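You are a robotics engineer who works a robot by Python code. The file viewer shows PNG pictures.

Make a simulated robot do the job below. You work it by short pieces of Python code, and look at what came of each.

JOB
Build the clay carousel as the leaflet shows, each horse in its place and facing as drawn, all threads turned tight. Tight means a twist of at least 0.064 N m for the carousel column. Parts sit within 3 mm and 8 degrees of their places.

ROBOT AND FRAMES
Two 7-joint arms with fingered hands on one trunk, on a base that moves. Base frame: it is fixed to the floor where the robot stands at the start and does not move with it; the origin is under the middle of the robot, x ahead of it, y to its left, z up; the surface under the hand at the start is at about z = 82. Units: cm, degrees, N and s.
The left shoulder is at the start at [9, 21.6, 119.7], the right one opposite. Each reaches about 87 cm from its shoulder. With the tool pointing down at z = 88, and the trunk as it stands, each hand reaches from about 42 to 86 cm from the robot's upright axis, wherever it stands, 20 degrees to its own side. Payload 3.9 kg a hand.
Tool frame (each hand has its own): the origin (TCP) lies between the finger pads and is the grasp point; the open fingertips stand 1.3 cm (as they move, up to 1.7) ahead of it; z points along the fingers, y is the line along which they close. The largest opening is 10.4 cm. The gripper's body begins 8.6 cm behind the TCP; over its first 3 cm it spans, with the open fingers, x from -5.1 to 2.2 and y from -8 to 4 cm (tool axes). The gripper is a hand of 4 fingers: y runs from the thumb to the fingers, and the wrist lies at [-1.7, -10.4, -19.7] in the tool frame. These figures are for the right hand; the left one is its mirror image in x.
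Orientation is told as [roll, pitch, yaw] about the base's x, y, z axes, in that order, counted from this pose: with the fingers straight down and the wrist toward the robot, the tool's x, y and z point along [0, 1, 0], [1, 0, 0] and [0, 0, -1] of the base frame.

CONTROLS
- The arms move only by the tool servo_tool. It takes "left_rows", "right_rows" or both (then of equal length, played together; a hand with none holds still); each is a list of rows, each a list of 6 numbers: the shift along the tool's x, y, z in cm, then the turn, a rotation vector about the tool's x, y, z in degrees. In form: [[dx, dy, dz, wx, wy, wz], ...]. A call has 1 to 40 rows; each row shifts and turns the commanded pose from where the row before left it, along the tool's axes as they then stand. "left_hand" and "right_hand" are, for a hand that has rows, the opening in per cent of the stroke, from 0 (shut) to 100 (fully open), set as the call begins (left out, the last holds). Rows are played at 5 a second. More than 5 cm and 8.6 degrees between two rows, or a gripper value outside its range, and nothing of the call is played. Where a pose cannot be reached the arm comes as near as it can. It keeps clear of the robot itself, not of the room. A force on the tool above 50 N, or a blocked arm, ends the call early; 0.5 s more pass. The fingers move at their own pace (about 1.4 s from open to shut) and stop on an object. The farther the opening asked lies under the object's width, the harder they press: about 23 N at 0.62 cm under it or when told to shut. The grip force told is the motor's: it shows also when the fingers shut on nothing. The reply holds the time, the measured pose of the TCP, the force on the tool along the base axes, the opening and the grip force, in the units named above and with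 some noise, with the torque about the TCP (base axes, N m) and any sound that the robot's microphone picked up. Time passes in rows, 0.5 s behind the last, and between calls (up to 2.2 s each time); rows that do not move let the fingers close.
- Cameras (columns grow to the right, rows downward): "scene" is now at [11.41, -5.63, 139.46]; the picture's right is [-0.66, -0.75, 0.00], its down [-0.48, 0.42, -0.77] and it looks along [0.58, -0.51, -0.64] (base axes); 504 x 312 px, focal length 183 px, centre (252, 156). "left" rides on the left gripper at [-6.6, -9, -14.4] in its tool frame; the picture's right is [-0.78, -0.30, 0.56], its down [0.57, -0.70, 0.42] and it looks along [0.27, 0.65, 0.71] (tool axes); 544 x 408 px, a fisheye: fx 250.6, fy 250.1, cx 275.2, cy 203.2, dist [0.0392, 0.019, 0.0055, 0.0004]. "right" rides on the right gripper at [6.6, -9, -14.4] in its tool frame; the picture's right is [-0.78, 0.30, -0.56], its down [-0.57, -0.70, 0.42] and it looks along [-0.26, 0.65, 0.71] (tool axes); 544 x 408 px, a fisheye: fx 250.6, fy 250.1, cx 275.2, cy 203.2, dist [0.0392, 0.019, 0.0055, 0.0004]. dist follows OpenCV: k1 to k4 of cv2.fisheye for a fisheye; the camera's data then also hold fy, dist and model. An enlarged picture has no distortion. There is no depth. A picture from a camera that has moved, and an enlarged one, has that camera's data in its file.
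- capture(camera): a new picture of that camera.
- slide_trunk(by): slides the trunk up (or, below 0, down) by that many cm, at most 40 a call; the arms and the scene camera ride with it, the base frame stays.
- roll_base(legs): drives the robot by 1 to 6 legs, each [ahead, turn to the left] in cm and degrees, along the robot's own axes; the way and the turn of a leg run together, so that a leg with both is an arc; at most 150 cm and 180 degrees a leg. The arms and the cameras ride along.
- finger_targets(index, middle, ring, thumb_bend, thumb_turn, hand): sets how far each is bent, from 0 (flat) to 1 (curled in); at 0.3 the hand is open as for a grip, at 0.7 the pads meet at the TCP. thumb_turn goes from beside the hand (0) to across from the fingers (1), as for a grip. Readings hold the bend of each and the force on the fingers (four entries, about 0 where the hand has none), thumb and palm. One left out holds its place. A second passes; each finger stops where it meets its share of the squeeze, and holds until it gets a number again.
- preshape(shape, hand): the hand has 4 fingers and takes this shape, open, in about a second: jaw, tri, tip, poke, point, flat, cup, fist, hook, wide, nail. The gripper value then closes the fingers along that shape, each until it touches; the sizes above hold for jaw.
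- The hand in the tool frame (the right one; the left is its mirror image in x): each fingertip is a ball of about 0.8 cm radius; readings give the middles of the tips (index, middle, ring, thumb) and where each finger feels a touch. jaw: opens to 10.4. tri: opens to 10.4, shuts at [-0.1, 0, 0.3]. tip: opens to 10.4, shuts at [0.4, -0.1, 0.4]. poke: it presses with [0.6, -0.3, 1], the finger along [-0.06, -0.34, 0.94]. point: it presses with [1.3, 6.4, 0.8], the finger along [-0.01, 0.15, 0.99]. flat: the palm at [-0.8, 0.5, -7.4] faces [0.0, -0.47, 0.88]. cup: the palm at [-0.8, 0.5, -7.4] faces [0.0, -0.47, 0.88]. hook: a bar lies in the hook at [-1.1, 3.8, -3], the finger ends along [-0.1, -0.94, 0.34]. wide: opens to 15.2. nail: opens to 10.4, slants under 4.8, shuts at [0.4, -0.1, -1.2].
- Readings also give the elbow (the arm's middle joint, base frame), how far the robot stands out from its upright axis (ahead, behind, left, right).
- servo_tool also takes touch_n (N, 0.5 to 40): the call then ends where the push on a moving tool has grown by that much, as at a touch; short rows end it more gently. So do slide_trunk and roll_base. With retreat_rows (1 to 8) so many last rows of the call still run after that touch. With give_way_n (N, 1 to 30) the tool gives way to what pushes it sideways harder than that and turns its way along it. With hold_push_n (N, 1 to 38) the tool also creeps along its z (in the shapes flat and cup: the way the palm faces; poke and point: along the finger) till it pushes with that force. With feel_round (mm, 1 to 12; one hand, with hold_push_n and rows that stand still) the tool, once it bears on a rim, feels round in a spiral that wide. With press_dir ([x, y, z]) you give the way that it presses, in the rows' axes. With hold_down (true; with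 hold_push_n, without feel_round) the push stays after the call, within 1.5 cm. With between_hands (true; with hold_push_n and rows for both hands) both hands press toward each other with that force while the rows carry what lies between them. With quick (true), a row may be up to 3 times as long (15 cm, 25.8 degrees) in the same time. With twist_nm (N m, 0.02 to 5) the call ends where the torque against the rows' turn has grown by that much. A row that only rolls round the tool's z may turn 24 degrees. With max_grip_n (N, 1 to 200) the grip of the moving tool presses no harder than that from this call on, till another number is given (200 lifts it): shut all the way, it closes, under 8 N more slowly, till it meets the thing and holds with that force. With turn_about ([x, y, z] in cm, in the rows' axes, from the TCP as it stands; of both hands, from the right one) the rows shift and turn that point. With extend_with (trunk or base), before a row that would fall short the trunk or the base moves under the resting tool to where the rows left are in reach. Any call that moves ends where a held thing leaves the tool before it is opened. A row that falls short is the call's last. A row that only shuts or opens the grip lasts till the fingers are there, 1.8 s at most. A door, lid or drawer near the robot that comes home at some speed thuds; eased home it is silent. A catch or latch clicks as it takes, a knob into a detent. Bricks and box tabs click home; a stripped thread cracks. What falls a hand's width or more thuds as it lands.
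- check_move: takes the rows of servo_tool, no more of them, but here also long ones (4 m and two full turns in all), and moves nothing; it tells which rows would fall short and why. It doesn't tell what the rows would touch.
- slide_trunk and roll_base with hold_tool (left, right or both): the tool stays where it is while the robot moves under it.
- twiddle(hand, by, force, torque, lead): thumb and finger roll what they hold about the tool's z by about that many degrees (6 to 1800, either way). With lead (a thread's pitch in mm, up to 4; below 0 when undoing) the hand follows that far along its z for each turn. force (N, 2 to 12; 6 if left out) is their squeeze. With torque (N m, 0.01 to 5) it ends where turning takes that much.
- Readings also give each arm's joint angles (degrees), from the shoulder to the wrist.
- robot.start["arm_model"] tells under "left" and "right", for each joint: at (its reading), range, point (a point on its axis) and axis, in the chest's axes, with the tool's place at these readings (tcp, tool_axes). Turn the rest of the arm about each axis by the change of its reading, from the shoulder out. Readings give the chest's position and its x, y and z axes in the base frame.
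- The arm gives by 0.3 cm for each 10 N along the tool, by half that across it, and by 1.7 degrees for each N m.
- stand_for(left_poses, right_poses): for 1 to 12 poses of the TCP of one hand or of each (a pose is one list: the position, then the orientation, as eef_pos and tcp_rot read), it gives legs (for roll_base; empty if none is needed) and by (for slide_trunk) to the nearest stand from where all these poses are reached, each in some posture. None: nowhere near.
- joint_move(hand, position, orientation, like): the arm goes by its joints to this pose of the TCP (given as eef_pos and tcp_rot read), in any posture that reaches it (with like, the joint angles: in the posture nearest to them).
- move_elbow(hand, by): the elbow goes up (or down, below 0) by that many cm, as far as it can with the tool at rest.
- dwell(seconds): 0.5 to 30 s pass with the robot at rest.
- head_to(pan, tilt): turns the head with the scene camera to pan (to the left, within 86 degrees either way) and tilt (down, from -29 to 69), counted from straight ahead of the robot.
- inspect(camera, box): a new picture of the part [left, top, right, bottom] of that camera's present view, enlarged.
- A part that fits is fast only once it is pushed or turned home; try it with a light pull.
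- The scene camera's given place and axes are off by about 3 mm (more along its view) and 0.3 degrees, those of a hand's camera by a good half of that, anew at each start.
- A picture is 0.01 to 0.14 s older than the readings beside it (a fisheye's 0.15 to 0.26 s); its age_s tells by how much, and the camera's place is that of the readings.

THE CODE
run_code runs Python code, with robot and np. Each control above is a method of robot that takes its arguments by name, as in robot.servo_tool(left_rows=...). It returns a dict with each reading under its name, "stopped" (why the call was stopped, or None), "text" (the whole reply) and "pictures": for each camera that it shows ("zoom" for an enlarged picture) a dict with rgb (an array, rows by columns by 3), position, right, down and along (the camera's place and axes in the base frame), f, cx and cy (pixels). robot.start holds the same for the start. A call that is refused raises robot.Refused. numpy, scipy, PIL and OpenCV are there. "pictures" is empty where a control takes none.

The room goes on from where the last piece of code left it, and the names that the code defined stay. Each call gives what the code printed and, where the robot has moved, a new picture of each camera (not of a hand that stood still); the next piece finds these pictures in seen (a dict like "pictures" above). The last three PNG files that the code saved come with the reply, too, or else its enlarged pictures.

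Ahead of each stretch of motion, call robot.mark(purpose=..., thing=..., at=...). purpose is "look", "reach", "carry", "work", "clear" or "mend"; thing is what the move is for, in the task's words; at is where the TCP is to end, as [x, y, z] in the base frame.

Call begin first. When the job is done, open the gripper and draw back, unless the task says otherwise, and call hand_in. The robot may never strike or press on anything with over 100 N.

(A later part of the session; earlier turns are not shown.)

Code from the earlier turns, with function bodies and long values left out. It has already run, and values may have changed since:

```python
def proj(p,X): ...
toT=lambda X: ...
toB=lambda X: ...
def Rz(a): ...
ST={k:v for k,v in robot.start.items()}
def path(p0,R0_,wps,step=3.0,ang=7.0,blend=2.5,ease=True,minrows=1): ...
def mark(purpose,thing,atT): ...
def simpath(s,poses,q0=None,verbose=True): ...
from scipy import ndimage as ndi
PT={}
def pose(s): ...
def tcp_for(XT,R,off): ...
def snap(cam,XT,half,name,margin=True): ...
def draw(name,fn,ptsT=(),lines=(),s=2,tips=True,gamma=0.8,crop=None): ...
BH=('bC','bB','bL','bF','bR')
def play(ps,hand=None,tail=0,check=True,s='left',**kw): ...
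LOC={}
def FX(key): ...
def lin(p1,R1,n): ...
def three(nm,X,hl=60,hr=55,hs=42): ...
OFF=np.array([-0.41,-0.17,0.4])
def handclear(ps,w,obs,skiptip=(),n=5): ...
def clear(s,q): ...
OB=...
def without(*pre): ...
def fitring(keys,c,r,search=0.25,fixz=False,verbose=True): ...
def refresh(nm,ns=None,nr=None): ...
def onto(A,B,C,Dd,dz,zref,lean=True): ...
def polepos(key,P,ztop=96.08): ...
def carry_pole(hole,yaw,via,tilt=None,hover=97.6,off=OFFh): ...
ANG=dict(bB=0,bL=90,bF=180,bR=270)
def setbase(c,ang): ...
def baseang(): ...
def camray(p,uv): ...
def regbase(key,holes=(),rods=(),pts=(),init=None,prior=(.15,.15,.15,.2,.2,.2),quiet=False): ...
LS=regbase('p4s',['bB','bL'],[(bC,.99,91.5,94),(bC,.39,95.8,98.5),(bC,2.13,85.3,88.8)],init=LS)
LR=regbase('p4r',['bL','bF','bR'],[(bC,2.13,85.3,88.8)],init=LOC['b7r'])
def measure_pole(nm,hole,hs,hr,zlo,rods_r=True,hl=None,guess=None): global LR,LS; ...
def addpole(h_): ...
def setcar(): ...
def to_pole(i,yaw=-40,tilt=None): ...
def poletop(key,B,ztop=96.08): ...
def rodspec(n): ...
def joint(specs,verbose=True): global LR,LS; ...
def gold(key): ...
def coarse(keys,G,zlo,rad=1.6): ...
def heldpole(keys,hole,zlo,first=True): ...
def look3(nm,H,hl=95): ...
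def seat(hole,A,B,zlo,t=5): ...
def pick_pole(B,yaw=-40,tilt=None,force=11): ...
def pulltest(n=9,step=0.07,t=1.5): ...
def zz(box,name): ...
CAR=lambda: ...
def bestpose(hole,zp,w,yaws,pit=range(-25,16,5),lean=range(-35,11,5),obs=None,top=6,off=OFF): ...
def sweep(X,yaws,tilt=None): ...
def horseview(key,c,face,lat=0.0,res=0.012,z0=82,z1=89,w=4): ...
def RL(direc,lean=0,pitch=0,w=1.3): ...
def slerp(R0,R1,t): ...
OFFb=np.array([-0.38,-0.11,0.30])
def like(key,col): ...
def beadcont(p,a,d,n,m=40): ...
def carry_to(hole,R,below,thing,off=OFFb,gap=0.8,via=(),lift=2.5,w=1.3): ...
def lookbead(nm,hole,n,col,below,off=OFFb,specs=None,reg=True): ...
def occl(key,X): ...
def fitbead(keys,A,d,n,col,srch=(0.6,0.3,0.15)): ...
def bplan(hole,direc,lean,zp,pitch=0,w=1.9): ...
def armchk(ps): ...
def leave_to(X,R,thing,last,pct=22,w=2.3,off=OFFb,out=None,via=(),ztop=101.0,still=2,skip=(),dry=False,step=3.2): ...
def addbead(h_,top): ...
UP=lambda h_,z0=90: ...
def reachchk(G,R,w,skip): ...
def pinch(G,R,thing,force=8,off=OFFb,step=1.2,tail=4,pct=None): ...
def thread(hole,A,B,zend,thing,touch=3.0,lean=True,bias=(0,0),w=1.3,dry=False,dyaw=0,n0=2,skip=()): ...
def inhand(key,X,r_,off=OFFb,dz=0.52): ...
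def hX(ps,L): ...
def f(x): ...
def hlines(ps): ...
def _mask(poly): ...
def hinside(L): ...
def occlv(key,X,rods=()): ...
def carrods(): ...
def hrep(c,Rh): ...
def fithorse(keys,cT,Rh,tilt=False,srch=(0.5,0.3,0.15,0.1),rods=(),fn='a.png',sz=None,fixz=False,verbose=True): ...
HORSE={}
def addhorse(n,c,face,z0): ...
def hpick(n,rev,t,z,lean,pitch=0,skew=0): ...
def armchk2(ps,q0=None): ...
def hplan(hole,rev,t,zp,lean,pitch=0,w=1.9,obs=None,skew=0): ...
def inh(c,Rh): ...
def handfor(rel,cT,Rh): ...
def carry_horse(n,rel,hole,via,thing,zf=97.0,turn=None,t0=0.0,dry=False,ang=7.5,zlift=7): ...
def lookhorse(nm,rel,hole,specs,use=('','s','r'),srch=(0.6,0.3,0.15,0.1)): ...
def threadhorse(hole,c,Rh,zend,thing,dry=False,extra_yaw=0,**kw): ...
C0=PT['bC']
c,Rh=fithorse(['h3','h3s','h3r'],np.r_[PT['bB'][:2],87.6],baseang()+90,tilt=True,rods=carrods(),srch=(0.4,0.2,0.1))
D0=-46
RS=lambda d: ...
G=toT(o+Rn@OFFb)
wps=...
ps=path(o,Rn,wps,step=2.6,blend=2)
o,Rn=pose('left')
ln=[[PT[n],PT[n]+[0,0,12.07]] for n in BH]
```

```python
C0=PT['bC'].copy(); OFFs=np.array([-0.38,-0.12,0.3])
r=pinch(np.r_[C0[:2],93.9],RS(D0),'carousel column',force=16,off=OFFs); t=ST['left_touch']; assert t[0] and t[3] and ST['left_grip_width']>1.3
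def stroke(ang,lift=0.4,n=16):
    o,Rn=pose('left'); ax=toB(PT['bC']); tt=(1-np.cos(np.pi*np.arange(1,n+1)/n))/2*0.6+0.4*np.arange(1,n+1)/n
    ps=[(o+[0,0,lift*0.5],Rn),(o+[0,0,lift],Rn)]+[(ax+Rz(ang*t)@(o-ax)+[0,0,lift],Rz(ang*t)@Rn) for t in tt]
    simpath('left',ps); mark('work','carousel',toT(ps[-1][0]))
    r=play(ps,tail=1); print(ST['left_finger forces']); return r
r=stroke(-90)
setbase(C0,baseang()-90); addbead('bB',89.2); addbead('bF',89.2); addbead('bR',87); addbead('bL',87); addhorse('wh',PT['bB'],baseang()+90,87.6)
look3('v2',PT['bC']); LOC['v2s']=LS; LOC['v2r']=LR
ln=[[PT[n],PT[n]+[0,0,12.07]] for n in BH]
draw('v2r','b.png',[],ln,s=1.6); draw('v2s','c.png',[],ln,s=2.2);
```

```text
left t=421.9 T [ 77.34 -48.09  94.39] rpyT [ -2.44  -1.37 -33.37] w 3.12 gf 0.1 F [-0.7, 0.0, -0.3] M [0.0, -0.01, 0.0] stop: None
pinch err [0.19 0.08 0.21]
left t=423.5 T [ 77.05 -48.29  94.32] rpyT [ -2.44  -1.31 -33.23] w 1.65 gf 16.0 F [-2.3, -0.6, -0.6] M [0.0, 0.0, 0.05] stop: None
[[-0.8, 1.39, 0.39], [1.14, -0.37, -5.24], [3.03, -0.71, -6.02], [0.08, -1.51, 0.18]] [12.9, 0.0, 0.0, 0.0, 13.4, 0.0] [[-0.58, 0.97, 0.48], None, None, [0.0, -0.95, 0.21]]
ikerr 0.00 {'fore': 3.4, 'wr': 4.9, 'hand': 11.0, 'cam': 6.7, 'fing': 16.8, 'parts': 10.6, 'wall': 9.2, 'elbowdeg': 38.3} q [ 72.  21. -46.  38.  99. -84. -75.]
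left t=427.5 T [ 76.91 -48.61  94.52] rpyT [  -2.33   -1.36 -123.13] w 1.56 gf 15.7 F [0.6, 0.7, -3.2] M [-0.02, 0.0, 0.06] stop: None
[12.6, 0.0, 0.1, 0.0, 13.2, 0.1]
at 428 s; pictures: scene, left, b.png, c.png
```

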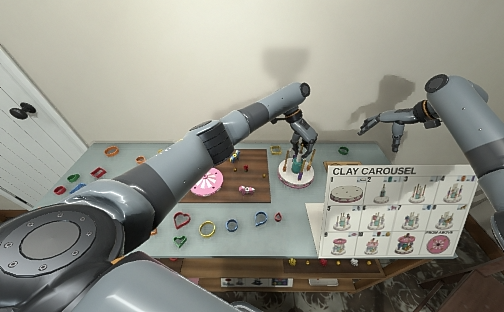

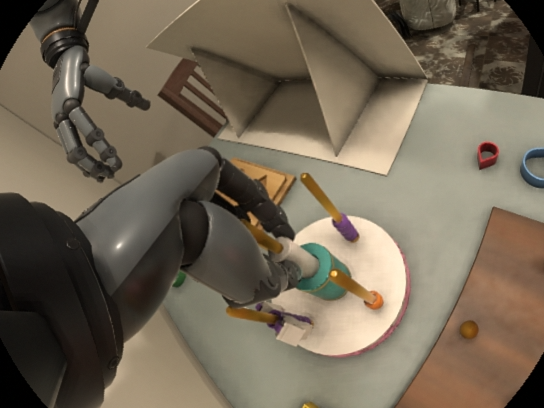

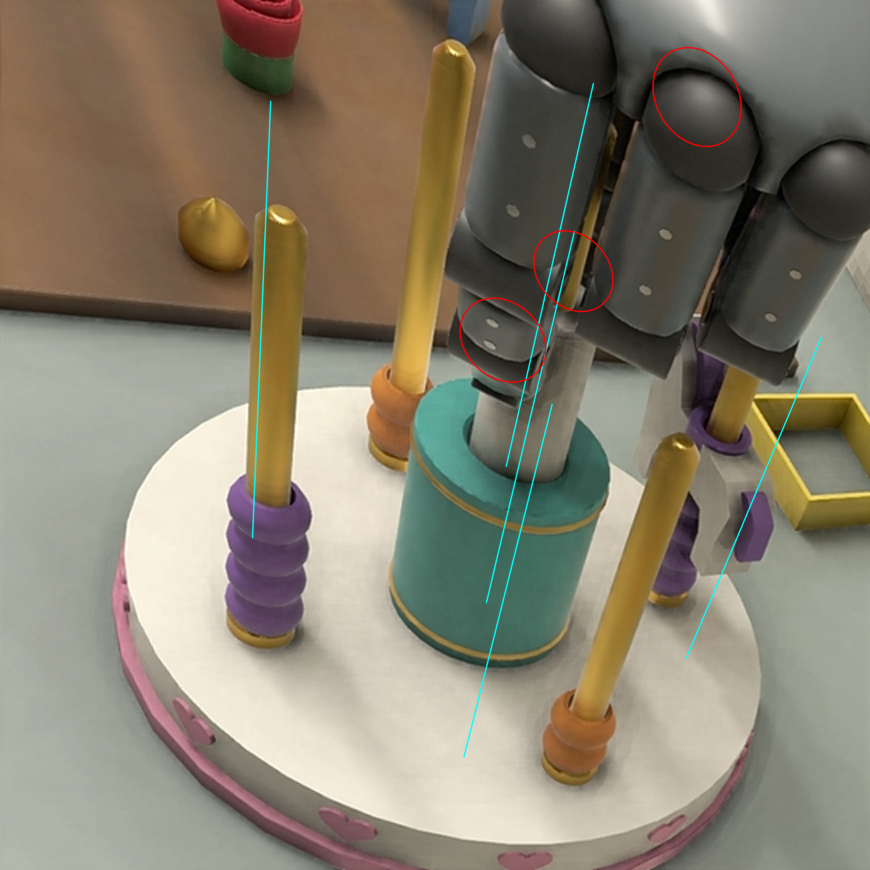

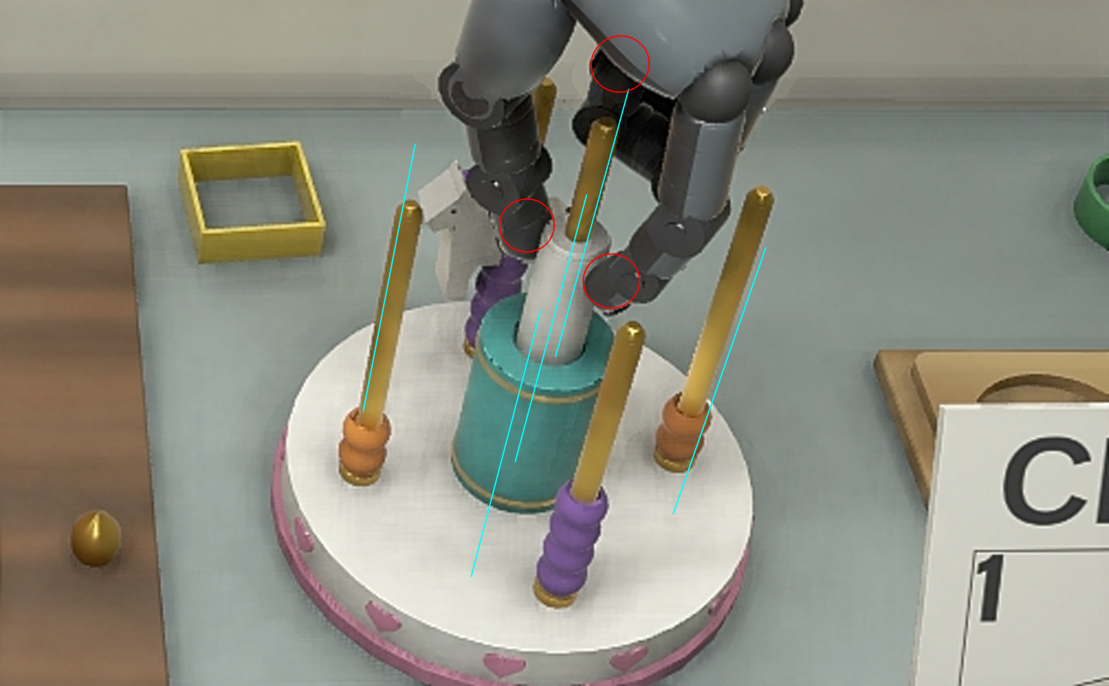

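```python
def rebuild():
    setcar()
    for h_,z in (('bB',89.2),('bF',89.2),('bR',87),('bL',87)): addbead(h_,z)
    for n,h_ in ONPOLE.items(): addhorse(n,PT[h_],baseang()+ANG[h_]+90,87.6 if h_ in('bB','bF') else 85.35)
ONPOLE={'wh':'bB'}
def findang(keys,rng):
    best=[]
    for a in rng:
        sc=0
        for k in keys:
            p=FX(k); im=np.array(p['rgb'],float); gold=ndi.gaussian_filter(((im[...,0]-im[...,2])/(im[...,0]+10)>0.5)*(im[...,1]>0.6*im[...,0])*1.0,1)
            X=np.array([PT['bC']+Rz(a+b)@[5.2,0,z] for b in(0,90,180,270) for z in np.arange(6,11.5,0.5)]); uv=proj(p,toB(X))
            sc+=ndi.map_coordinates(gold,[uv[:,1],uv[:,0]],order=1).sum()
        best.append((sc,a))
    return max(best)[1]
a=findang(['v2s','v2r'],np.arange(-30,30,0.5)); print(a); setbase(C0,a)
joint({'v2s':([],[UP('bF'),UP('bL',88),UP('bR',88)]),'v2r':([],[UP('bF'),UP('bL',88),('bR',88,94)])}); rebuild()
C0=PT['bC'].copy()
for d0,d1 in ((-36,-140),(-32,-142),(-36,-146)):
    R=RS(d0); ps=[(tcp_for([C0[0],C0[1],z],R,OFF),R) for z in (93.9,94.5,95.5,96.5)]
    arcs=[(tcp_for([C0[0],C0[1],94.6],RS(d),OFF),RS(d)) for d in np.linspace(d0,d1,18)]
    back=[(tcp_for([C0[0],C0[1],96.6],RS(d),OFF),RS(d)) for d in np.linspace(d0,-136,18)]
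    print(d0,d1,handclear(ps,2.9,OB,skiptip=('shaft','pin'),n=3),handclear(back,2.9,OB,n=3),armchk2(arcs)[:2])
for hole,rev,t,zp,l,a in (('bL',True,1.55,90,-18,-103),('bF',False,-1.15,90.1,-8,-103),('bR',False,-1.15,87.9,-30,-103),('bR',False,-1.15,87.9,-30,-93)):
    a0=baseang(); setbase(C0,a); ps,c_=hplan(hole,rev,t,zp,l,skew=5); print(hole,baseang()+ANG[hole],c_,armchk2(ps)[:2]); setbase(C0,a0)
```

```text
1.5
  v2s [ 0.01 -0.02  0.03  0.01 -0.01 -0.03] px [] rods 27 mad 0.009
  v2r [-0.65 -0.14 -0.2  -0.2   0.83  0.52] px [] rods 25 mad 0.012
base [ 76.72 -48.44] angle 3.33
-36 -140 {'pin': (0.46, 'mid'), 'PbB': (0.73, 'mid'), 'shaft': (0.93, 'inde')} {'pin': (0.78, 'mid'), 'PbR': (1.24, 'inde'), 'shaft': (1.3, 'thumT')} ('e0.0', {'fore': 2.2, 'cam': 6.7, 'parts': 11.3, 'wall': 8.8, 'elbowdeg': 29.4})
-32 -142 {'pin': (0.46, 'mid'), 'PbB': (0.78, 'mid'), 'shaft': (0.93, 'inde')} {'pin': (0.78, 'mid'), 'PbR': (1.23, 'inde'), 'shaft': (1.3, 'thumT')} ('e0.1', {'fore': 1.5, 'cam': 6.7, 'parts': 11.2, 'wall': 8.6, 'elbowdeg': 20.6})
-36 -146 {'pin': (0.46, 'mid'), 'PbB': (0.73, 'mid'), 'shaft': (0.93, 'inde')} {'pin': (0.78, 'mid'), 'PbR': (1.24, 'inde'), 'shaft': (1.3, 'thumT')} ('e12.1', {'fore': 3.3, 'cam': 11.5, 'parts': 10.0, 'wall': 8.8, 'elbowdeg': 6.0})
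bL -13.0 {'shaft': (0.01, 'thum'), 'drum': (0.21, 'thumT'), 'pin': (0.61, 'thum')} ('e0.0', {'fore': 4.8, 'cam': 14.9, 'parts': 4.4, 'wall': 22.6, 'elbowdeg': 79.6})
bF 77.0 {'drum': (0.39, 'inde'), 'shaft': (1.08, 'inde'), 'PbF': (1.31, 'thum')} ('e0.0', {'fore': 17.8, 'cam': 19.1, 'parts': 10.7, 'wall': 11.8, 'elbowdeg': 69.2})
bR 167.0 {'drum': (0.36, 'inde'), 'PbF': (1.19, 'inde'), 'shaft': (1.49, 'inde')} ('e0.0', {'fore': 5.2, 'cam': 6.0, 'parts': 10.6, 'wall': 32.3, 'elbowdeg': 99.0})
bR 177.00000000000006 {'drum': (0.36, 'inde'), 'PbF': (1.19, 'inde'), 'shaft': (1.49, 'inde')} ('e0.0', {'fore': 2.7, 'cam': 4.9, 'parts': 10.6, 'wall': 34.3, 'elbowdeg': 99.0})
at 428 s; pictures: none, as the robot has not moved
```

```python
o,Rn=pose('left'); mark('work','carousel',toT(o)-[0,0,0.3])
r=play([(o-[0,0,0.15],Rn),(o-[0,0,0.3],Rn)])
o,Rn=pose('left'); d1=-136; D1=-35
ps=[(o,Rn)]*2+[(o+[0,0,0.7],Rn),(o+[0,0,1.7],Rn)]
n=12; ps+=[(tcp_for([C0[0],C0[1],96.7],RS(d),OFFs),RS(d)) for d in d1+(D1-d1)*np.r_[0.03,np.linspace(0.11,0.96,n),1]]
ps+=[(tcp_for([C0[0],C0[1],z],RS(D1),OFFs),RS(D1)) for z in (95.7,94.6,93.9)]
print(handclear(ps[2:],2.9,OB,skiptip=('shaft',),n=4)); simpath('left',ps); mark('reach','carousel column',toT(ps[-1][0]))
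r=play(ps,hand=29,tail=2)
look3('v3',PT['bC']); joint({'v3s':([],[UP('bF'),UP('bL',88)]),'v3r':([],[UP('bF'),('bR',88,94),'shaft']),'v3':([],[UP('bF'),UP('bR',88)])}); rebuild()
o,Rn=pose('left'); print('pinch',toT(o+Rn@OFFs))
ln=[[PT[n],PT[n]+[0,0,12.07]] for n in BH]
draw('v3','a.png',[],ln,s=1.6); draw('v3r','b.png',[],ln,s=1.6);
```

```text
left t=428.2 T [ 76.92 -48.59  94.45] rpyT [  -2.14   -1.26 -122.99] w 1.56 gf 16.2 F [0.5, -1.3, 0.8] M [-0.01, 0.0, 0.09] stop: None
{'pin': (0.24, 'mid'), 'PbB': (0.73, 'mid'), 'shaft': (0.89, 'inde'), 'PbR': (1.27, 'inde')}
ikerr 0.01 {'fore': 1.7, 'wr': 3.2, 'hand': 8.9, 'cam': 6.7, 'fing': 15.4, 'parts': 10.7, 'wall': 9.4, 'elbowdeg': 41.9} q [ 50.  35. -55.  93.  27. -73.  64.]
left t=433.7 T [ 76.98 -48.    94.03] rpyT [ -2.2   -1.14 -22.47] w 2.99 gf 0.0 F [0.2, -0.5, 0.4] M [0.02, -0.01, -0.02] stop: None
  v3s [-0.02 -0.01  0.02 -0.   -0.02 -0.02] px [] rods 17 mad 0.016
  v3r [-0.58 -0.01 -0.21 -0.3   0.9   0.49] px [] rods 18 mad 0.004
  v3 [ 0.1  -0.04 -0.04 -0.    0.01  0.06] px [] rods 17 mad 0.002
base [ 76.79 -48.48] angle 2.23
pinch [ 76.72 -48.31  93.74]
at 434 s; pictures: scene, left, a.png, b.png
```

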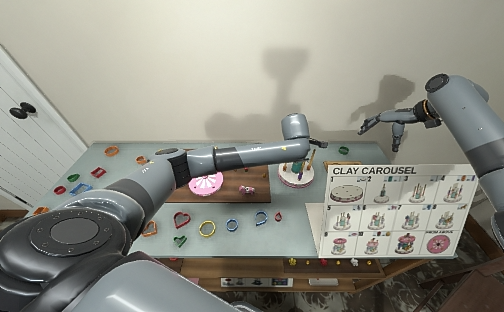

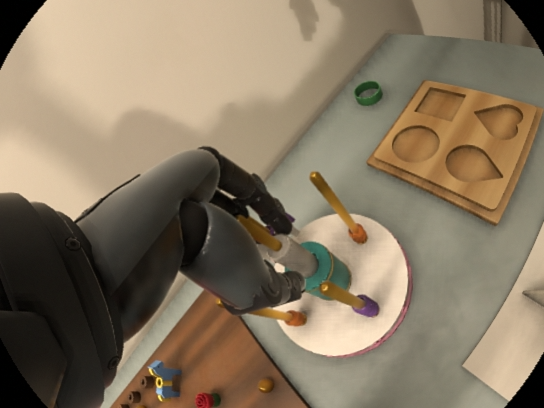

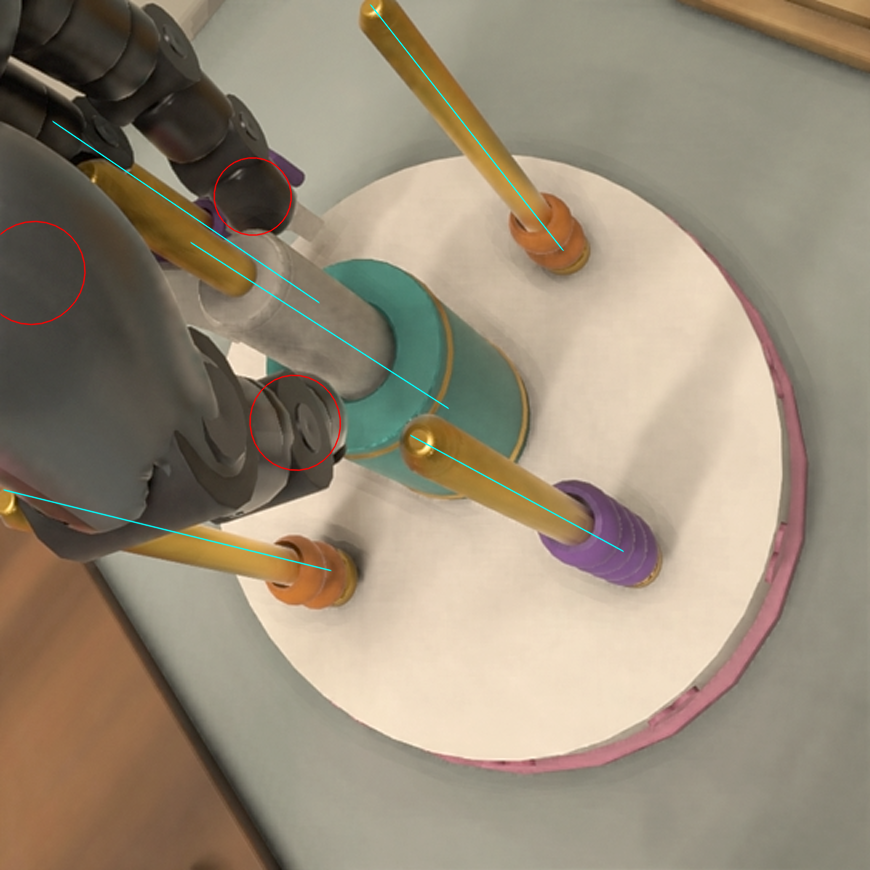

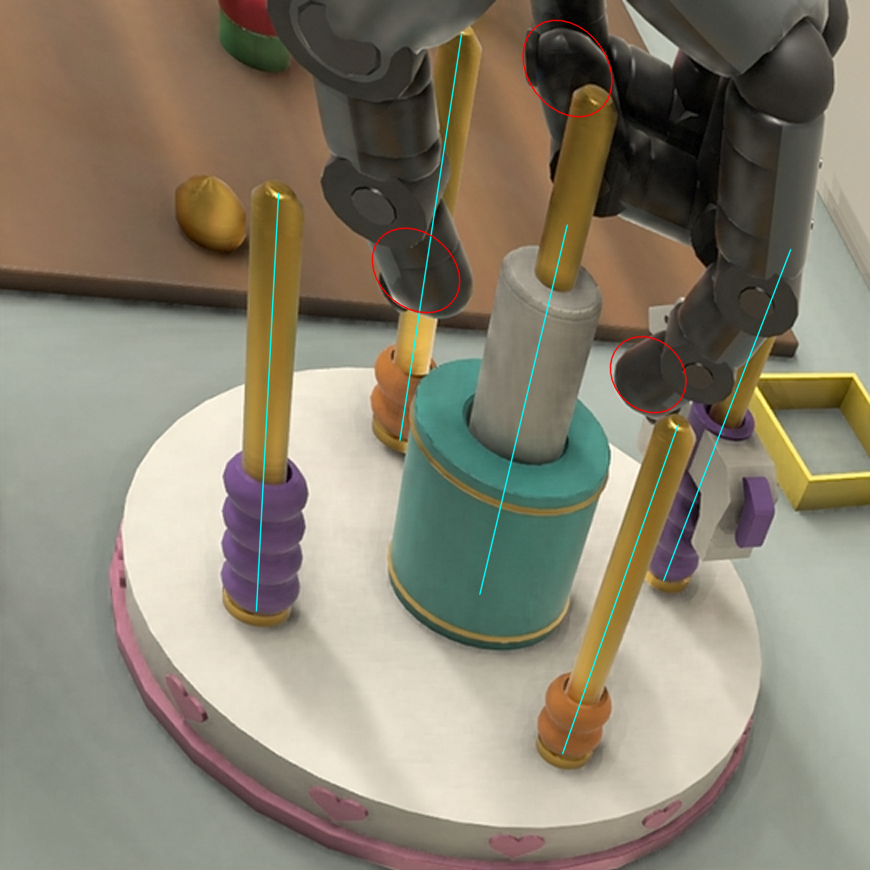

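```python
C0=PT['bC'].copy(); o,Rn=pose('left')
r=play(lin(o+toB([0.03,-0.1,0.05]),Rn,1),hand=0,tail=4,max_grip_n=18); print(ST['left_finger forces'],ST['left_touch']); t=ST['left_touch']; assert t[0] and t[3] and ST['left_grip_width']>1.3
z0=pose('left')[0][2]
r=stroke(-104,lift=1.0,n=18); assert not r['stopped']
o,Rn=pose('left'); print('rose',o[2]-z0)
r=play([(o-[0,0,0.15*i],Rn) for i in range(1,9)],touch_n=3.5); print('rest',pose('left')[0][2]-z0)
look3('v4',PT['bC']); LOC['v4s']=LS; LOC['v4r']=LR
a=findang(['v4s','v4r'],np.arange(-120,-60,0.5)); print(a); setbase(C0,a)
ln=[[PT[n],PT[n]+[0,0,12.07]] for n in BH]
draw('v4r','b.png',[],ln,s=1.6); draw('v4s','c.png',[],ln,s=2.2);
```

```text
left t=435.2 T [ 76.94 -48.25  94.  ] rpyT [ -2.33  -1.2  -22.36] w 1.41 gf 17.5 F [-0.7, -0.5, 0.8] M [-0.01, -0.02, 0.03] stop: None
[15.5, 0.0, 0.0, 0.0, 15.1, 0.1] [[-0.57, 0.78, 0.4], None, None, [-0.03, -1.18, 0.24]]
ikerr 0.01 {'fore': 1.7, 'wr': 3.2, 'hand': 9.0, 'cam': 6.6, 'fing': 16.0, 'parts': 10.9, 'wall': 8.9, 'elbowdeg': 33.2} q [ 75.  20. -49.  33. 102. -86. -80.]
left t=440.4 T [ 76.99 -48.74  95.08] rpyT [  -2.38   -1.18 -126.49] w 1.33 gf 17.9 F [-0.1, 1.2, -7.0] M [-0.04, 0.01, 0.01] stop: None
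[15.9, 0.1, 0.1, 0.1, 16.1, 0.0]
rose 1.0803797483900865
left t=443.3 T [ 76.91 -48.67  94.15] rpyT [  -2.36   -1.11 -126.46] w 1.33 gf 17.6 F [-0.2, 0.4, -5.7] M [-0.02, -0.01, 0.01] stop: stopped in row 8 (left hand): the force on the tool changed by as much as was asked; the commanded pose now lies on the row's line, as far along as the tool got
["stopped in row 8 (left hand): the force on the tool changed by as much as was asked; the commanded pose now lies on the row's line, as far along as the tool got"]
rest 0.15141766809152557
-103.5
at 443 s; pictures: scene, left, b.png, c.png
```

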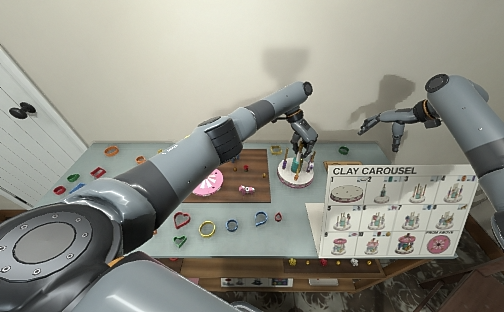

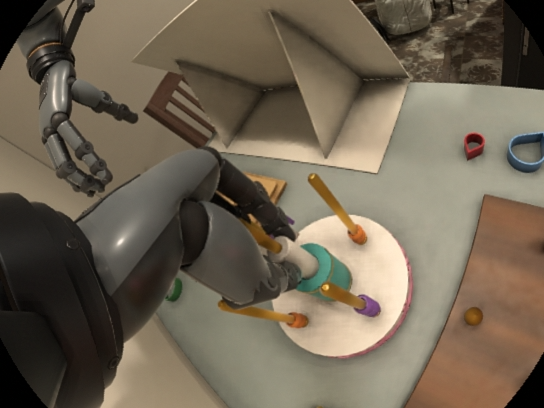

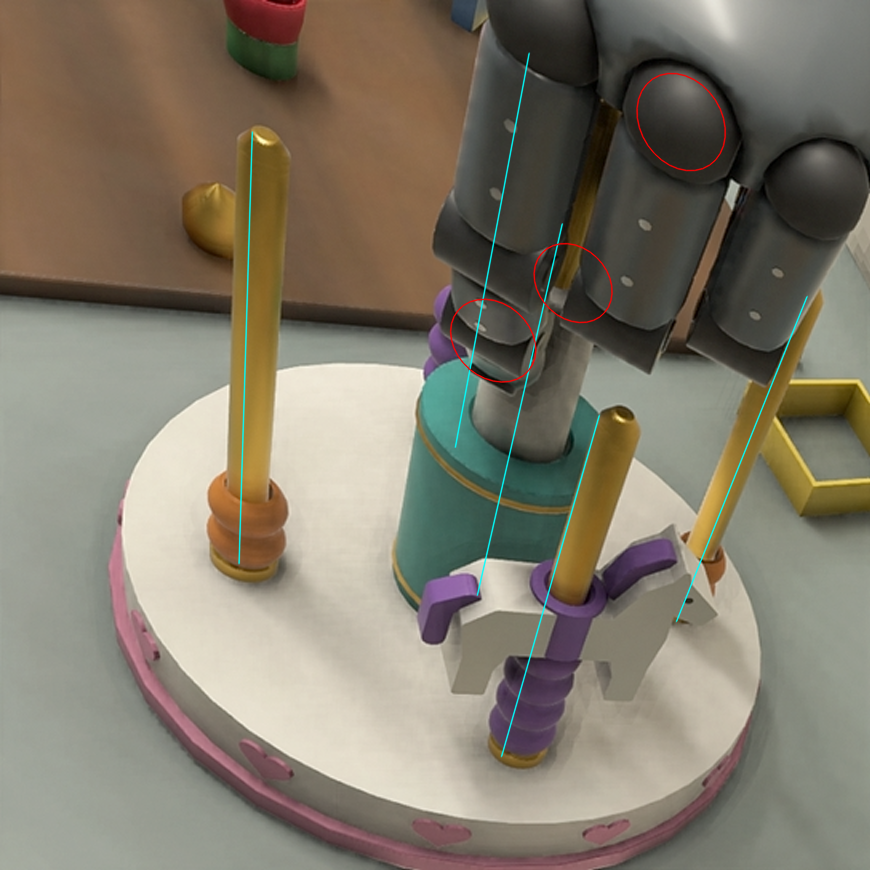

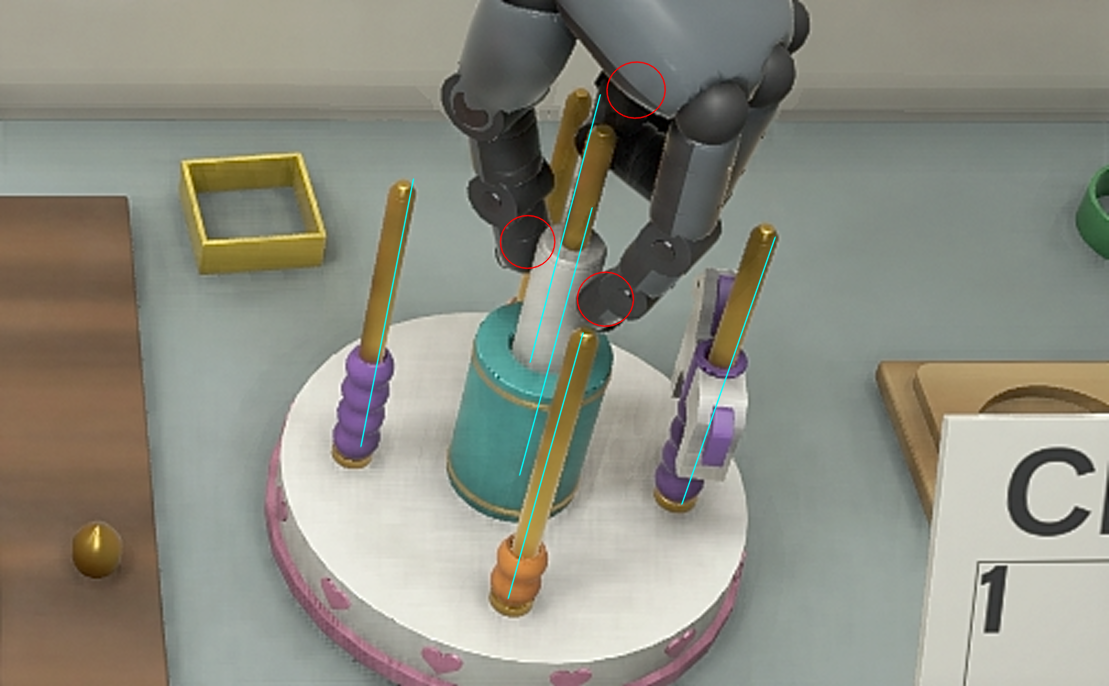

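```python
setbase(C0+[0,0.25,0],-101.5); rebuild()
for t,z in ((1.55,3.4),(1.75,3.7)):
  for zp in (85.35+z,86.35+z,87.35+z):
    for pi in (0,6):
        res=[(list(hplan('bL',True,t,zp,l,pi,w=1.6,skew=5)[1].values())[0][0],l) for l in range(-36,-9,3)]
        l=max(res)[1]; print(t,round(zp,2),'pitch',pi,'lean',l,hplan('bL',True,t,zp,l,pi,w=1.6,skew=5)[1])
ps,c_=hplan('bL',True,1.65,89.5,-26,0,skew=5); print(armchk2(ps))
G,R=hpick('ph',True,1.65,3.55,-26,0,5); ps=[(tcp_for(G+[0,0,dz],R,OFFb),R) for dz in (0,1,2,4,8)]
print('pick',handclear(ps,2.7,OB,skiptip=('ph',),n=4),armchk2(ps))
for l in (-5,-15,-30):
    G,R=hpick('ph',False,-1.15,2.5,l,0,5); ps=[(tcp_for(G+[0,0,dz],R,OFFb),R) for dz in (0,1,2,4,8)]
    print('pickN',l,handclear(ps,2.7,OB,skiptip=('ph',),n=2),armchk2(ps))
```

```text
1.55 88.75 pitch 0 lean -30 {'drum': (-0.21, 'thum'), 'PbF': (-0.15, 'thum'), 'shaft': (0.77, 'thum')}
1.55 88.75 pitch 6 lean -36 {'drum': (0.11, 'thum'), 'PbF': (0.16, 'thum'), 'shaft': (1.16, 'thum')}
1.55 89.75 pitch 0 lean -24 {'drum': (0.21, 'thum'), 'PbF': (0.27, 'thum'), 'shaft': (0.43, 'thum')}
1.55 89.75 pitch 6 lean -27 {'drum': (0.45, 'thumT'), 'PbF': (0.63, 'thum'), 'shaft': (0.89, 'thum')}
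1.55 90.75 pitch 0 lean -24 {'PbF': (0.43, 'thum'), 'shaft': (0.45, 'thum'), 'drum': (0.76, 'thumT')}
1.55 90.75 pitch 6 lean -24 {'shaft': (0.76, 'thum'), 'drum': (0.9, 'thumT'), 'PbF': (0.94, 'thum')}
1.75 89.05 pitch 0 lean -24 {'drum': (-0.06, 'thum'), 'PbF': (0.11, 'thum'), 'shaft': (0.61, 'thum')}
1.75 89.05 pitch 6 lean -30 {'drum': (0.27, 'thum'), 'PbF': (0.36, 'thum'), 'shaft': (1.16, 'thum')}
1.75 90.05 pitch 0 lean -21 {'shaft': (0.41, 'thum'), 'drum': (0.44, 'thumT'), 'PbF': (0.45, 'thum')}
1.75 90.05 pitch 6 lean -24 {'drum': (0.66, 'thumT'), 'PbF': (0.72, 'thum'), 'shaft': (0.89, 'thum')}
1.75 91.05 pitch 0 lean -21 {'shaft': (0.47, 'thum'), 'PbF': (0.65, 'thum'), 'drum': (0.99, 'thumT')}
1.75 91.05 pitch 6 lean -24 {'shaft': (0.92, 'thum'), 'PbF': (0.93, 'thum'), 'drum': (1.12, 'thumT')}
('e0.0', {'fore': 6.4, 'cam': 15.3, 'parts': 4.7, 'wall': 22.4, 'elbowdeg': 82.8}, array([ 50.,  38., -49.,  91.,  30., -72.,  97.]))
pick {'ph5': (0.91, 'inde'), 'ph4': (1.03, 'inde'), 'ph3': (1.21, 'inde'), 'ph2': (1.93, 'thum')} ('e0.0', {'fore': 21.2, 'cam': 17.7, 'parts': 11.4, 'wall': 41.2, 'elbowdeg': 99.0}, array([ -1.,  60., -32., 140.,   9., -84., 117.]))
pickN -5 {'ph1': (1.0, 'inde'), 'ph2': (1.2, 'thum')} ('e0.0', {'fore': 18.2, 'cam': 29.8, 'parts': 11.0, 'wall': 17.0, 'elbowdeg': 87.2}, array([ 49.,  57., -46.,  94., 111., -96., -83.]))
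pickN -15 {'ph1': (1.01, 'inde'), 'ph0': (1.21, 'inde')} ('e0.0', {'fore': 16.2, 'cam': 27.7, 'parts': 7.9, 'wall': 16.3, 'elbowdeg': 81.1}, array([  53.,   52.,  -51.,   89.,  109., -102.,  -77.]))
pickN -30 {'ph1': (1.02, 'inde'), 'ph0': (1.17, 'inde')} ('e0.0', {'fore': 14.0, 'cam': 24.7, 'parts': 3.1, 'wall': 15.3, 'elbowdeg': 68.5}, array([  60.,   44.,  -57.,   78.,  108., -111.,  -70.]))
at 443 s; pictures: none, as the robot has not moved
```

```python
o,Rn=pose('left'); r=play([(o-[0,0,0.12],Rn),(o-[0,0,0.24],Rn)])
G,R=hpick('ph',True,1.7,3.65,-23,0,5)
r=leave_to(G+[0,0,3.6],R,'pink horse','carousel column',pct=27,w=2.8,out=(0,0),via=[(73,-36,101)],ztop=101.3,skip=('shaft',))
print(ST['left_joint angles'])
c,Rh=HORSE['ph']; snap('left',c+[0,0,2.5],70,'w1'); 
c1,R1=fithorse(['w1'],c,Rh,fixz=True,fn='a.png',srch=(0.7,0.4,0.2,0.1))
def carcheck(nm='cc',spec_s=None,spec_r=None):
    snap('scene',PT['bC']+[0,0,6],42,nm+'s'); snap('right',PT['bC']+[0,0,5],60,nm+'r')
    joint({nm+'s':([],spec_s),nm+'r':([],spec_r)}); rebuild()
    ln=[[PT[n],PT[n]+[0,0,12.07]] for n in BH]
    draw(nm+'r','b.png',[],ln,s=1.6,tips=False); draw(nm+'s','c.png',[],ln,s=2.2,tips=False)
HI=lambda h_:(h_,92.3,95.4)
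carcheck('cc',[UP('bF'),UP('bR',88),HI('bB'),'pin'],[UP('bR',88),UP('bL',90),HI('bB'),'pin'])
def facing(n,keys,fn='a.png',tilt=False):
    h_=ONPOLE[n]; tgt=baseang()+ANG[h_]+90
    c,Rh=fithorse(keys,np.r_[PT[h_][:2],87.62 if h_ in('bB','bF') else 85.38],tgt,tilt=tilt,rods=carrods(),srch=(0.5,0.3,0.15,0.1),fn=fn)
    e=(hrep(c,Rh)[0]-tgt+180)%360-180; print(n,'facing err %.1f'%e,'off',(c-PT[h_])[:2].round(2)); return e
facing('wh',['ccs','ccr'],fn='c.png')
```

```text
left t=444.0 T [ 76.84 -48.58  94.08] rpyT [  -2.45   -1.21 -126.43] w 1.33 gf 18.1 F [-1.7, 2.2, -2.5] M [-0.02, -0.01, 0.02] stop: None
31 {'pin': (0.32, 'mid'), 'shaft': (1.27, 'inde'), 'PbF': (1.57, 'thum'), 'PbB': (1.59, 'mid')}
ikerr 0.02 {'fore': 14.4, 'wr': 21.0, 'hand': 18.6, 'cam': 16.0, 'fing': 16.2, 'parts': 11.1, 'wall': 9.0, 'elbowdeg': 32.9} q [  3.  61. -40. 135.   6. -82. 121.]
left t=452.4 T [ 65.65 -25.58  89.84] rpyT [-22.84   4.    27.36] w 2.78 gf 0.0 F [0.1, -0.1, 0.0] M [-0.05, 0.02, -0.01] stop: None
[1.3, 58.1, -38.8, 134.0, 3.9, -82.3, 118.6]
horse foot [ 65.91 -27.65  82.53] facing 95.5 lean [ 0. -0.] inl ['69/81'] dz [0.]
  ccs [ 0.   -0.01  0.02 -0.   -0.    0.06] px [] rods 24 mad 0.008
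  ccr [-0.57 -0.03 -0.19 -0.06  0.69  0.18] px [] rods 24 mad 0.009
base [ 76.55 -48.17] angle -99.82
horse foot [ 75.7  -53.25  87.72] facing -8.9 lean [0. 0.] inl ['84/104', '111/149'] dz [ 0.01 -0.1 ]
wh facing err 0.9 off [0.04 0.05]
at 452 s; pictures: scene, left, a.png, b.png, c.png
```

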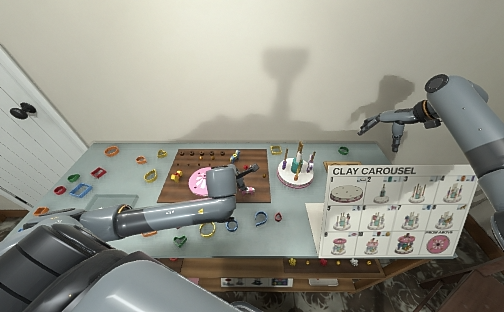

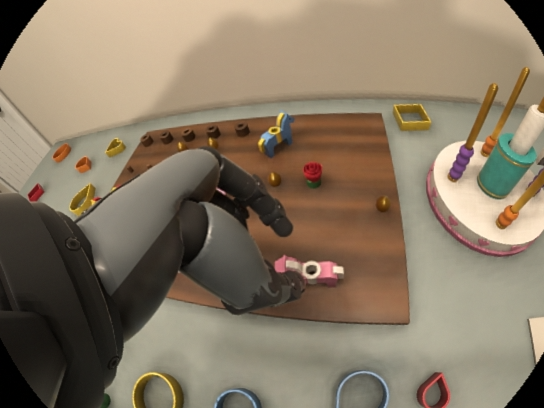

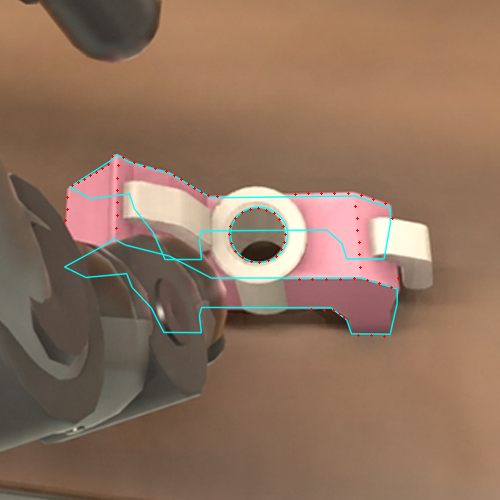

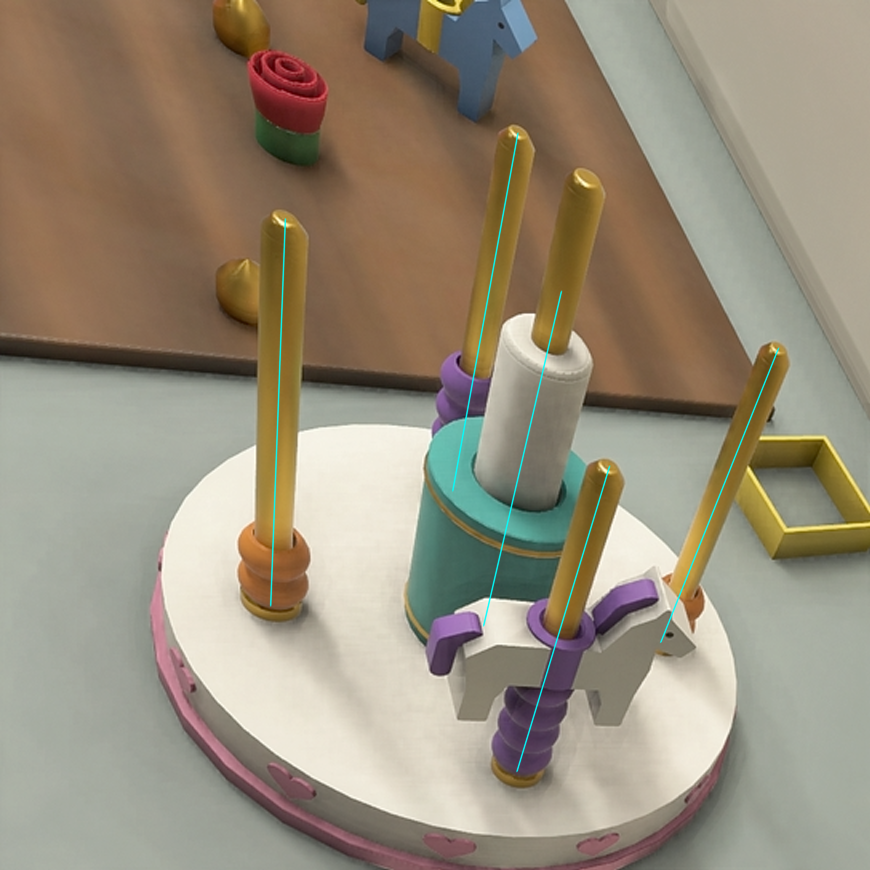

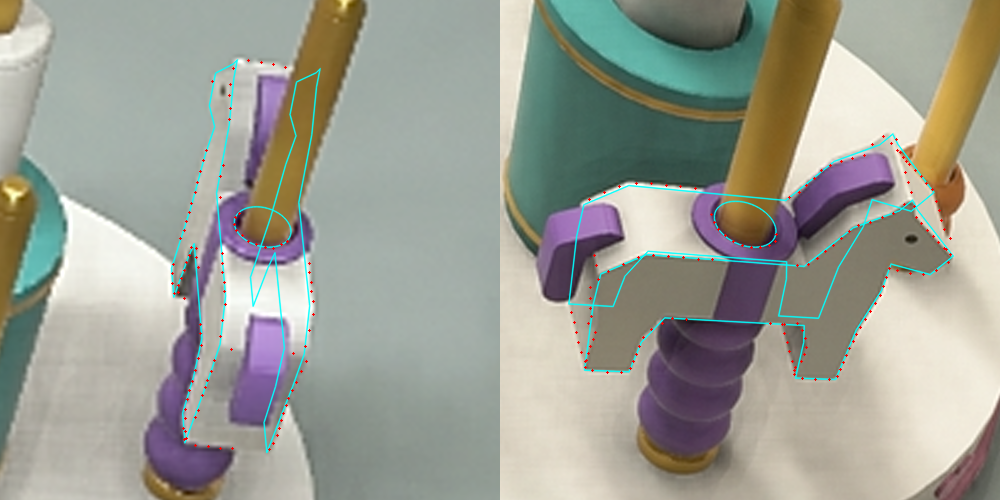

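```python
HORSE['ph']=(c1,R1); G,R=hpick('ph',True,1.7,3.65,-23,0,5)
r=pinch(G,R,'pink horse',force=10); t=ST['left_touch']; assert t[0] and t[3] and ST['left_grip_width']>0.8
snap('left',c1+[0,0,2.5],75,'w2'); snap('right',c1+[0,0,2.5],25,'w2r'); LOC['w2r']=LR
c2,R2=fithorse(['w2'],c1+[0,0,0.2],R1,tilt=True,fn='a.png',fixz=True); rel=inh(c2,R2); print(rel[0])
draw('w2r','b.png',tips=False,s=1.5); draw('w2','c.png',s=1.5);
ps=carry_horse('ph',rel,'bL',[(76,-34,96),(83,-42,98.6)],'pink horse',dry=True,zf=96.8)
```

```text
left t=453.9 T [ 65.86 -25.6   86.23] rpyT [-22.86   4.03  25.67] w 2.78 gf 0.0 F [0.6, -1.0, 0.7] M [-0.01, -0.04, 0.02] stop: None
pinch err [ 0.21 -0.12 -0.07]
left t=455.4 T [ 65.65 -25.41  86.24] rpyT [-22.81   3.92  25.62] w 1.24 gf 9.7 F [0.1, -0.1, 0.3] M [0.0, 0.0, 0.02] stop: None
[[-0.81, 0.86, 0.28], [1.03, -0.37, -5.1], [2.97, -0.71, -5.95], [0.17, -1.51, 0.23]] [8.3, 0.0, 0.0, 0.0, 8.4, 0.0] [[-0.54, 0.42, 0.23], None, None, [-0.03, -0.85, 0.27]]
horse foot [ 65.8  -27.64  82.73] facing 93.9 lean [-1.8  0.1] inl ['74/97'] dz [-0.]
[-0.53 -0.59  4.08]
19 turn -14 load [(1.1, 'PbL'), (2.2, 'board'), (2.8, 'PbF'), (4.2, 'pin')] hand {'pin': (2.81, 'thum'), 'PbL': (3.22, 'thumT'), 'shaft': (5.37, 'thumT')}
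ikerr 0.02 {'fore': 6.6, 'wr': 8.1, 'hand': 14.9, 'cam': 16.0, 'fing': 18.5, 'parts': 12.2, 'wall': 22.0, 'elbowdeg': 89.0} q [ 52.  35. -46.  89.  30. -80.  95.]
at 455 s; pictures: scene, left, a.png, b.png, c.png
```

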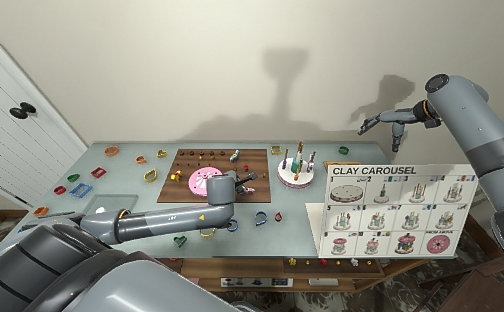

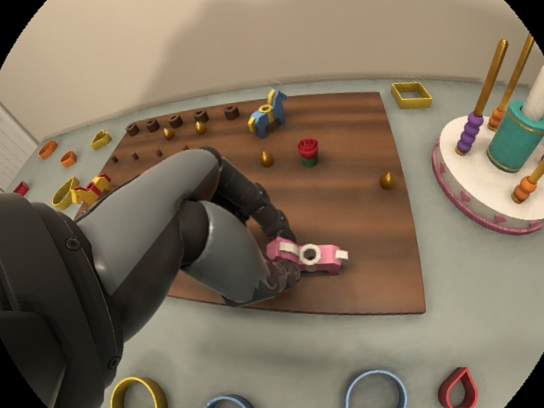

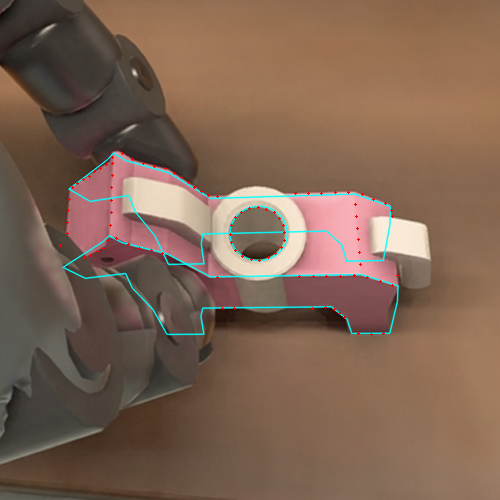

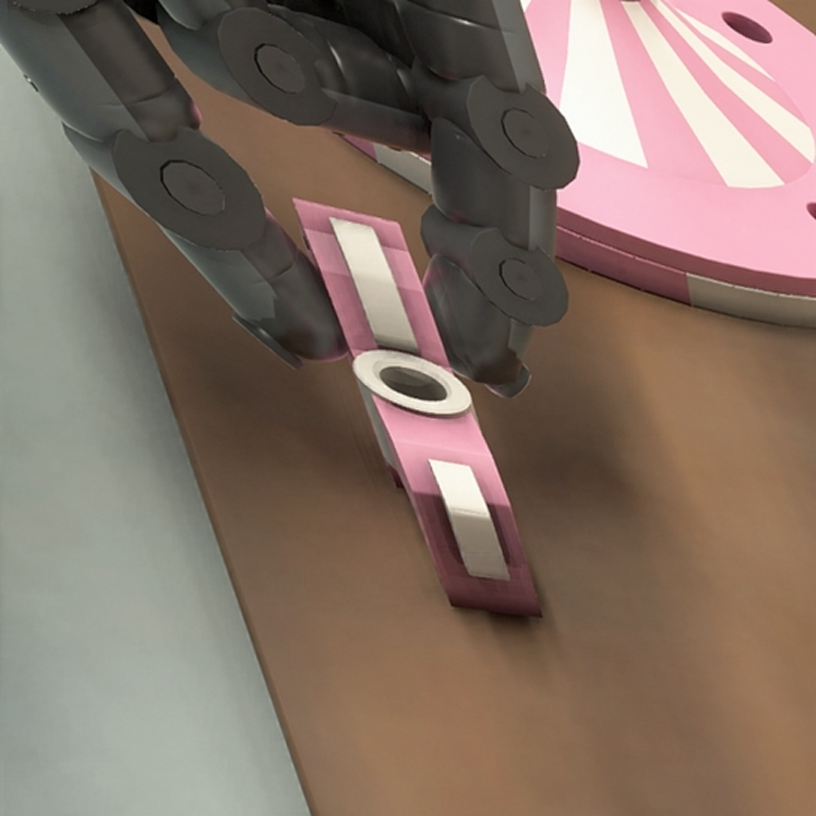

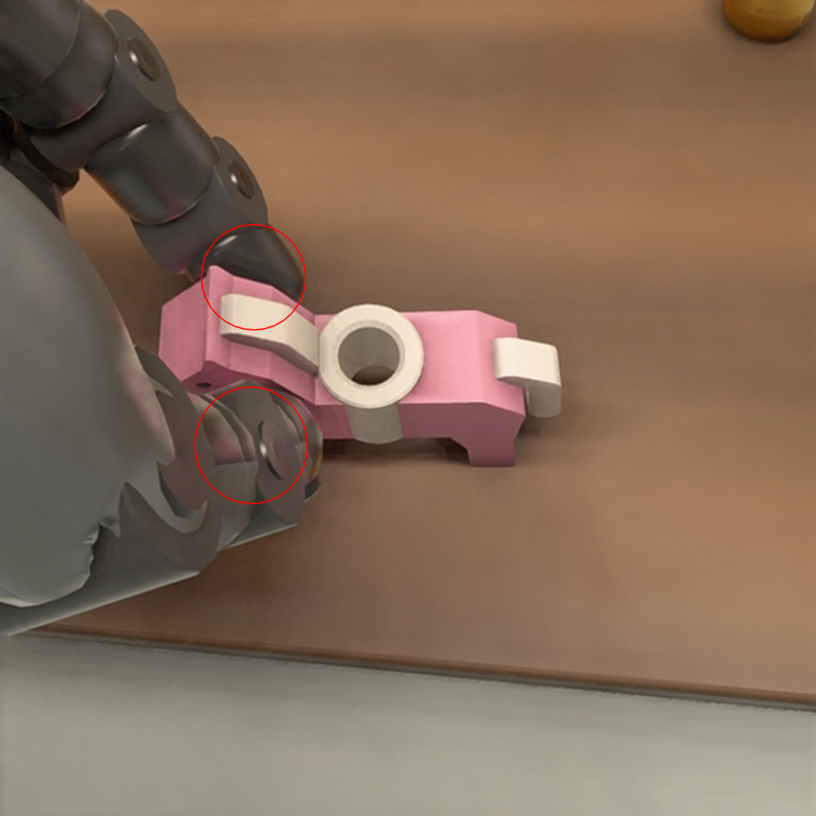

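```python
r=carry_horse('ph',rel,'bL',[(76,-34,96),(83,-42,98.6)],'pink horse',zf=96.8); assert not r['stopped']
c,Rh=lookhorse('h1',rel,'bL',{'s':[HI('bB')],'r':[UP('bR',88),UP('bL',90),HI('bB'),'pin'],'':[HI('bB'),UP('bR',88),'pin',('bL',88,94)]},use=('','r'))
draw('h1','b.png',[],[[PT[n],PT[n]+[0,0,12.07]] for n in BH],s=1.6); draw('h1s','c.png',[],[[PT[n],PT[n]+[0,0,12.07]] for n in BH],s=2);
```

```text
19 turn -14 load [(1.1, 'PbL'), (2.2, 'board'), (2.8, 'PbF'), (4.2, 'pin')] hand {'pin': (2.81, 'thum'), 'PbL': (3.22, 'thumT'), 'shaft': (5.37, 'thumT')}
ikerr 0.02 {'fore': 6.6, 'wr': 8.1, 'hand': 14.9, 'cam': 16.0, 'fing': 18.5, 'parts': 12.2, 'wall': 22.0, 'elbowdeg': 89.0} q [ 52.  35. -46.  89.  30. -80.  95.]
left t=459.8 T [ 82.25 -46.8  100.12] rpyT [-21.76   5.65  12.35] w 1.08 gf 10.0 F [-0.2, 0.7, -1.0] M [-0.02, 0.0, 0.03] stop: None
[8.9, 0.0, 0.0, 0.1, 8.9, 0.0]
  h1s [ 0.   -0.01  0.02 -0.01  0.   -0.01] px [] rods 4 mad 0.005
  h1r [-0.55 -0.01 -0.19 -0.03  0.69  0.11] px [] rods 24 mad 0.005
  h1 [-0.1   0.01  0.01  0.01  0.01  0.18] px [] rods 25 mad 0.005
base [ 76.54 -48.18] angle -99.84
horse foot [ 81.86 -48.76  96.47] facing 80.5 lean [-1.  -1.7] inl ['67/92', '108/130'] dz [ 0.   -0.04]
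belly - pole top [0.17 0.26 1.62] facing err 0.3
at 460 s; pictures: scene, left, a.png, b.png, c.png
```

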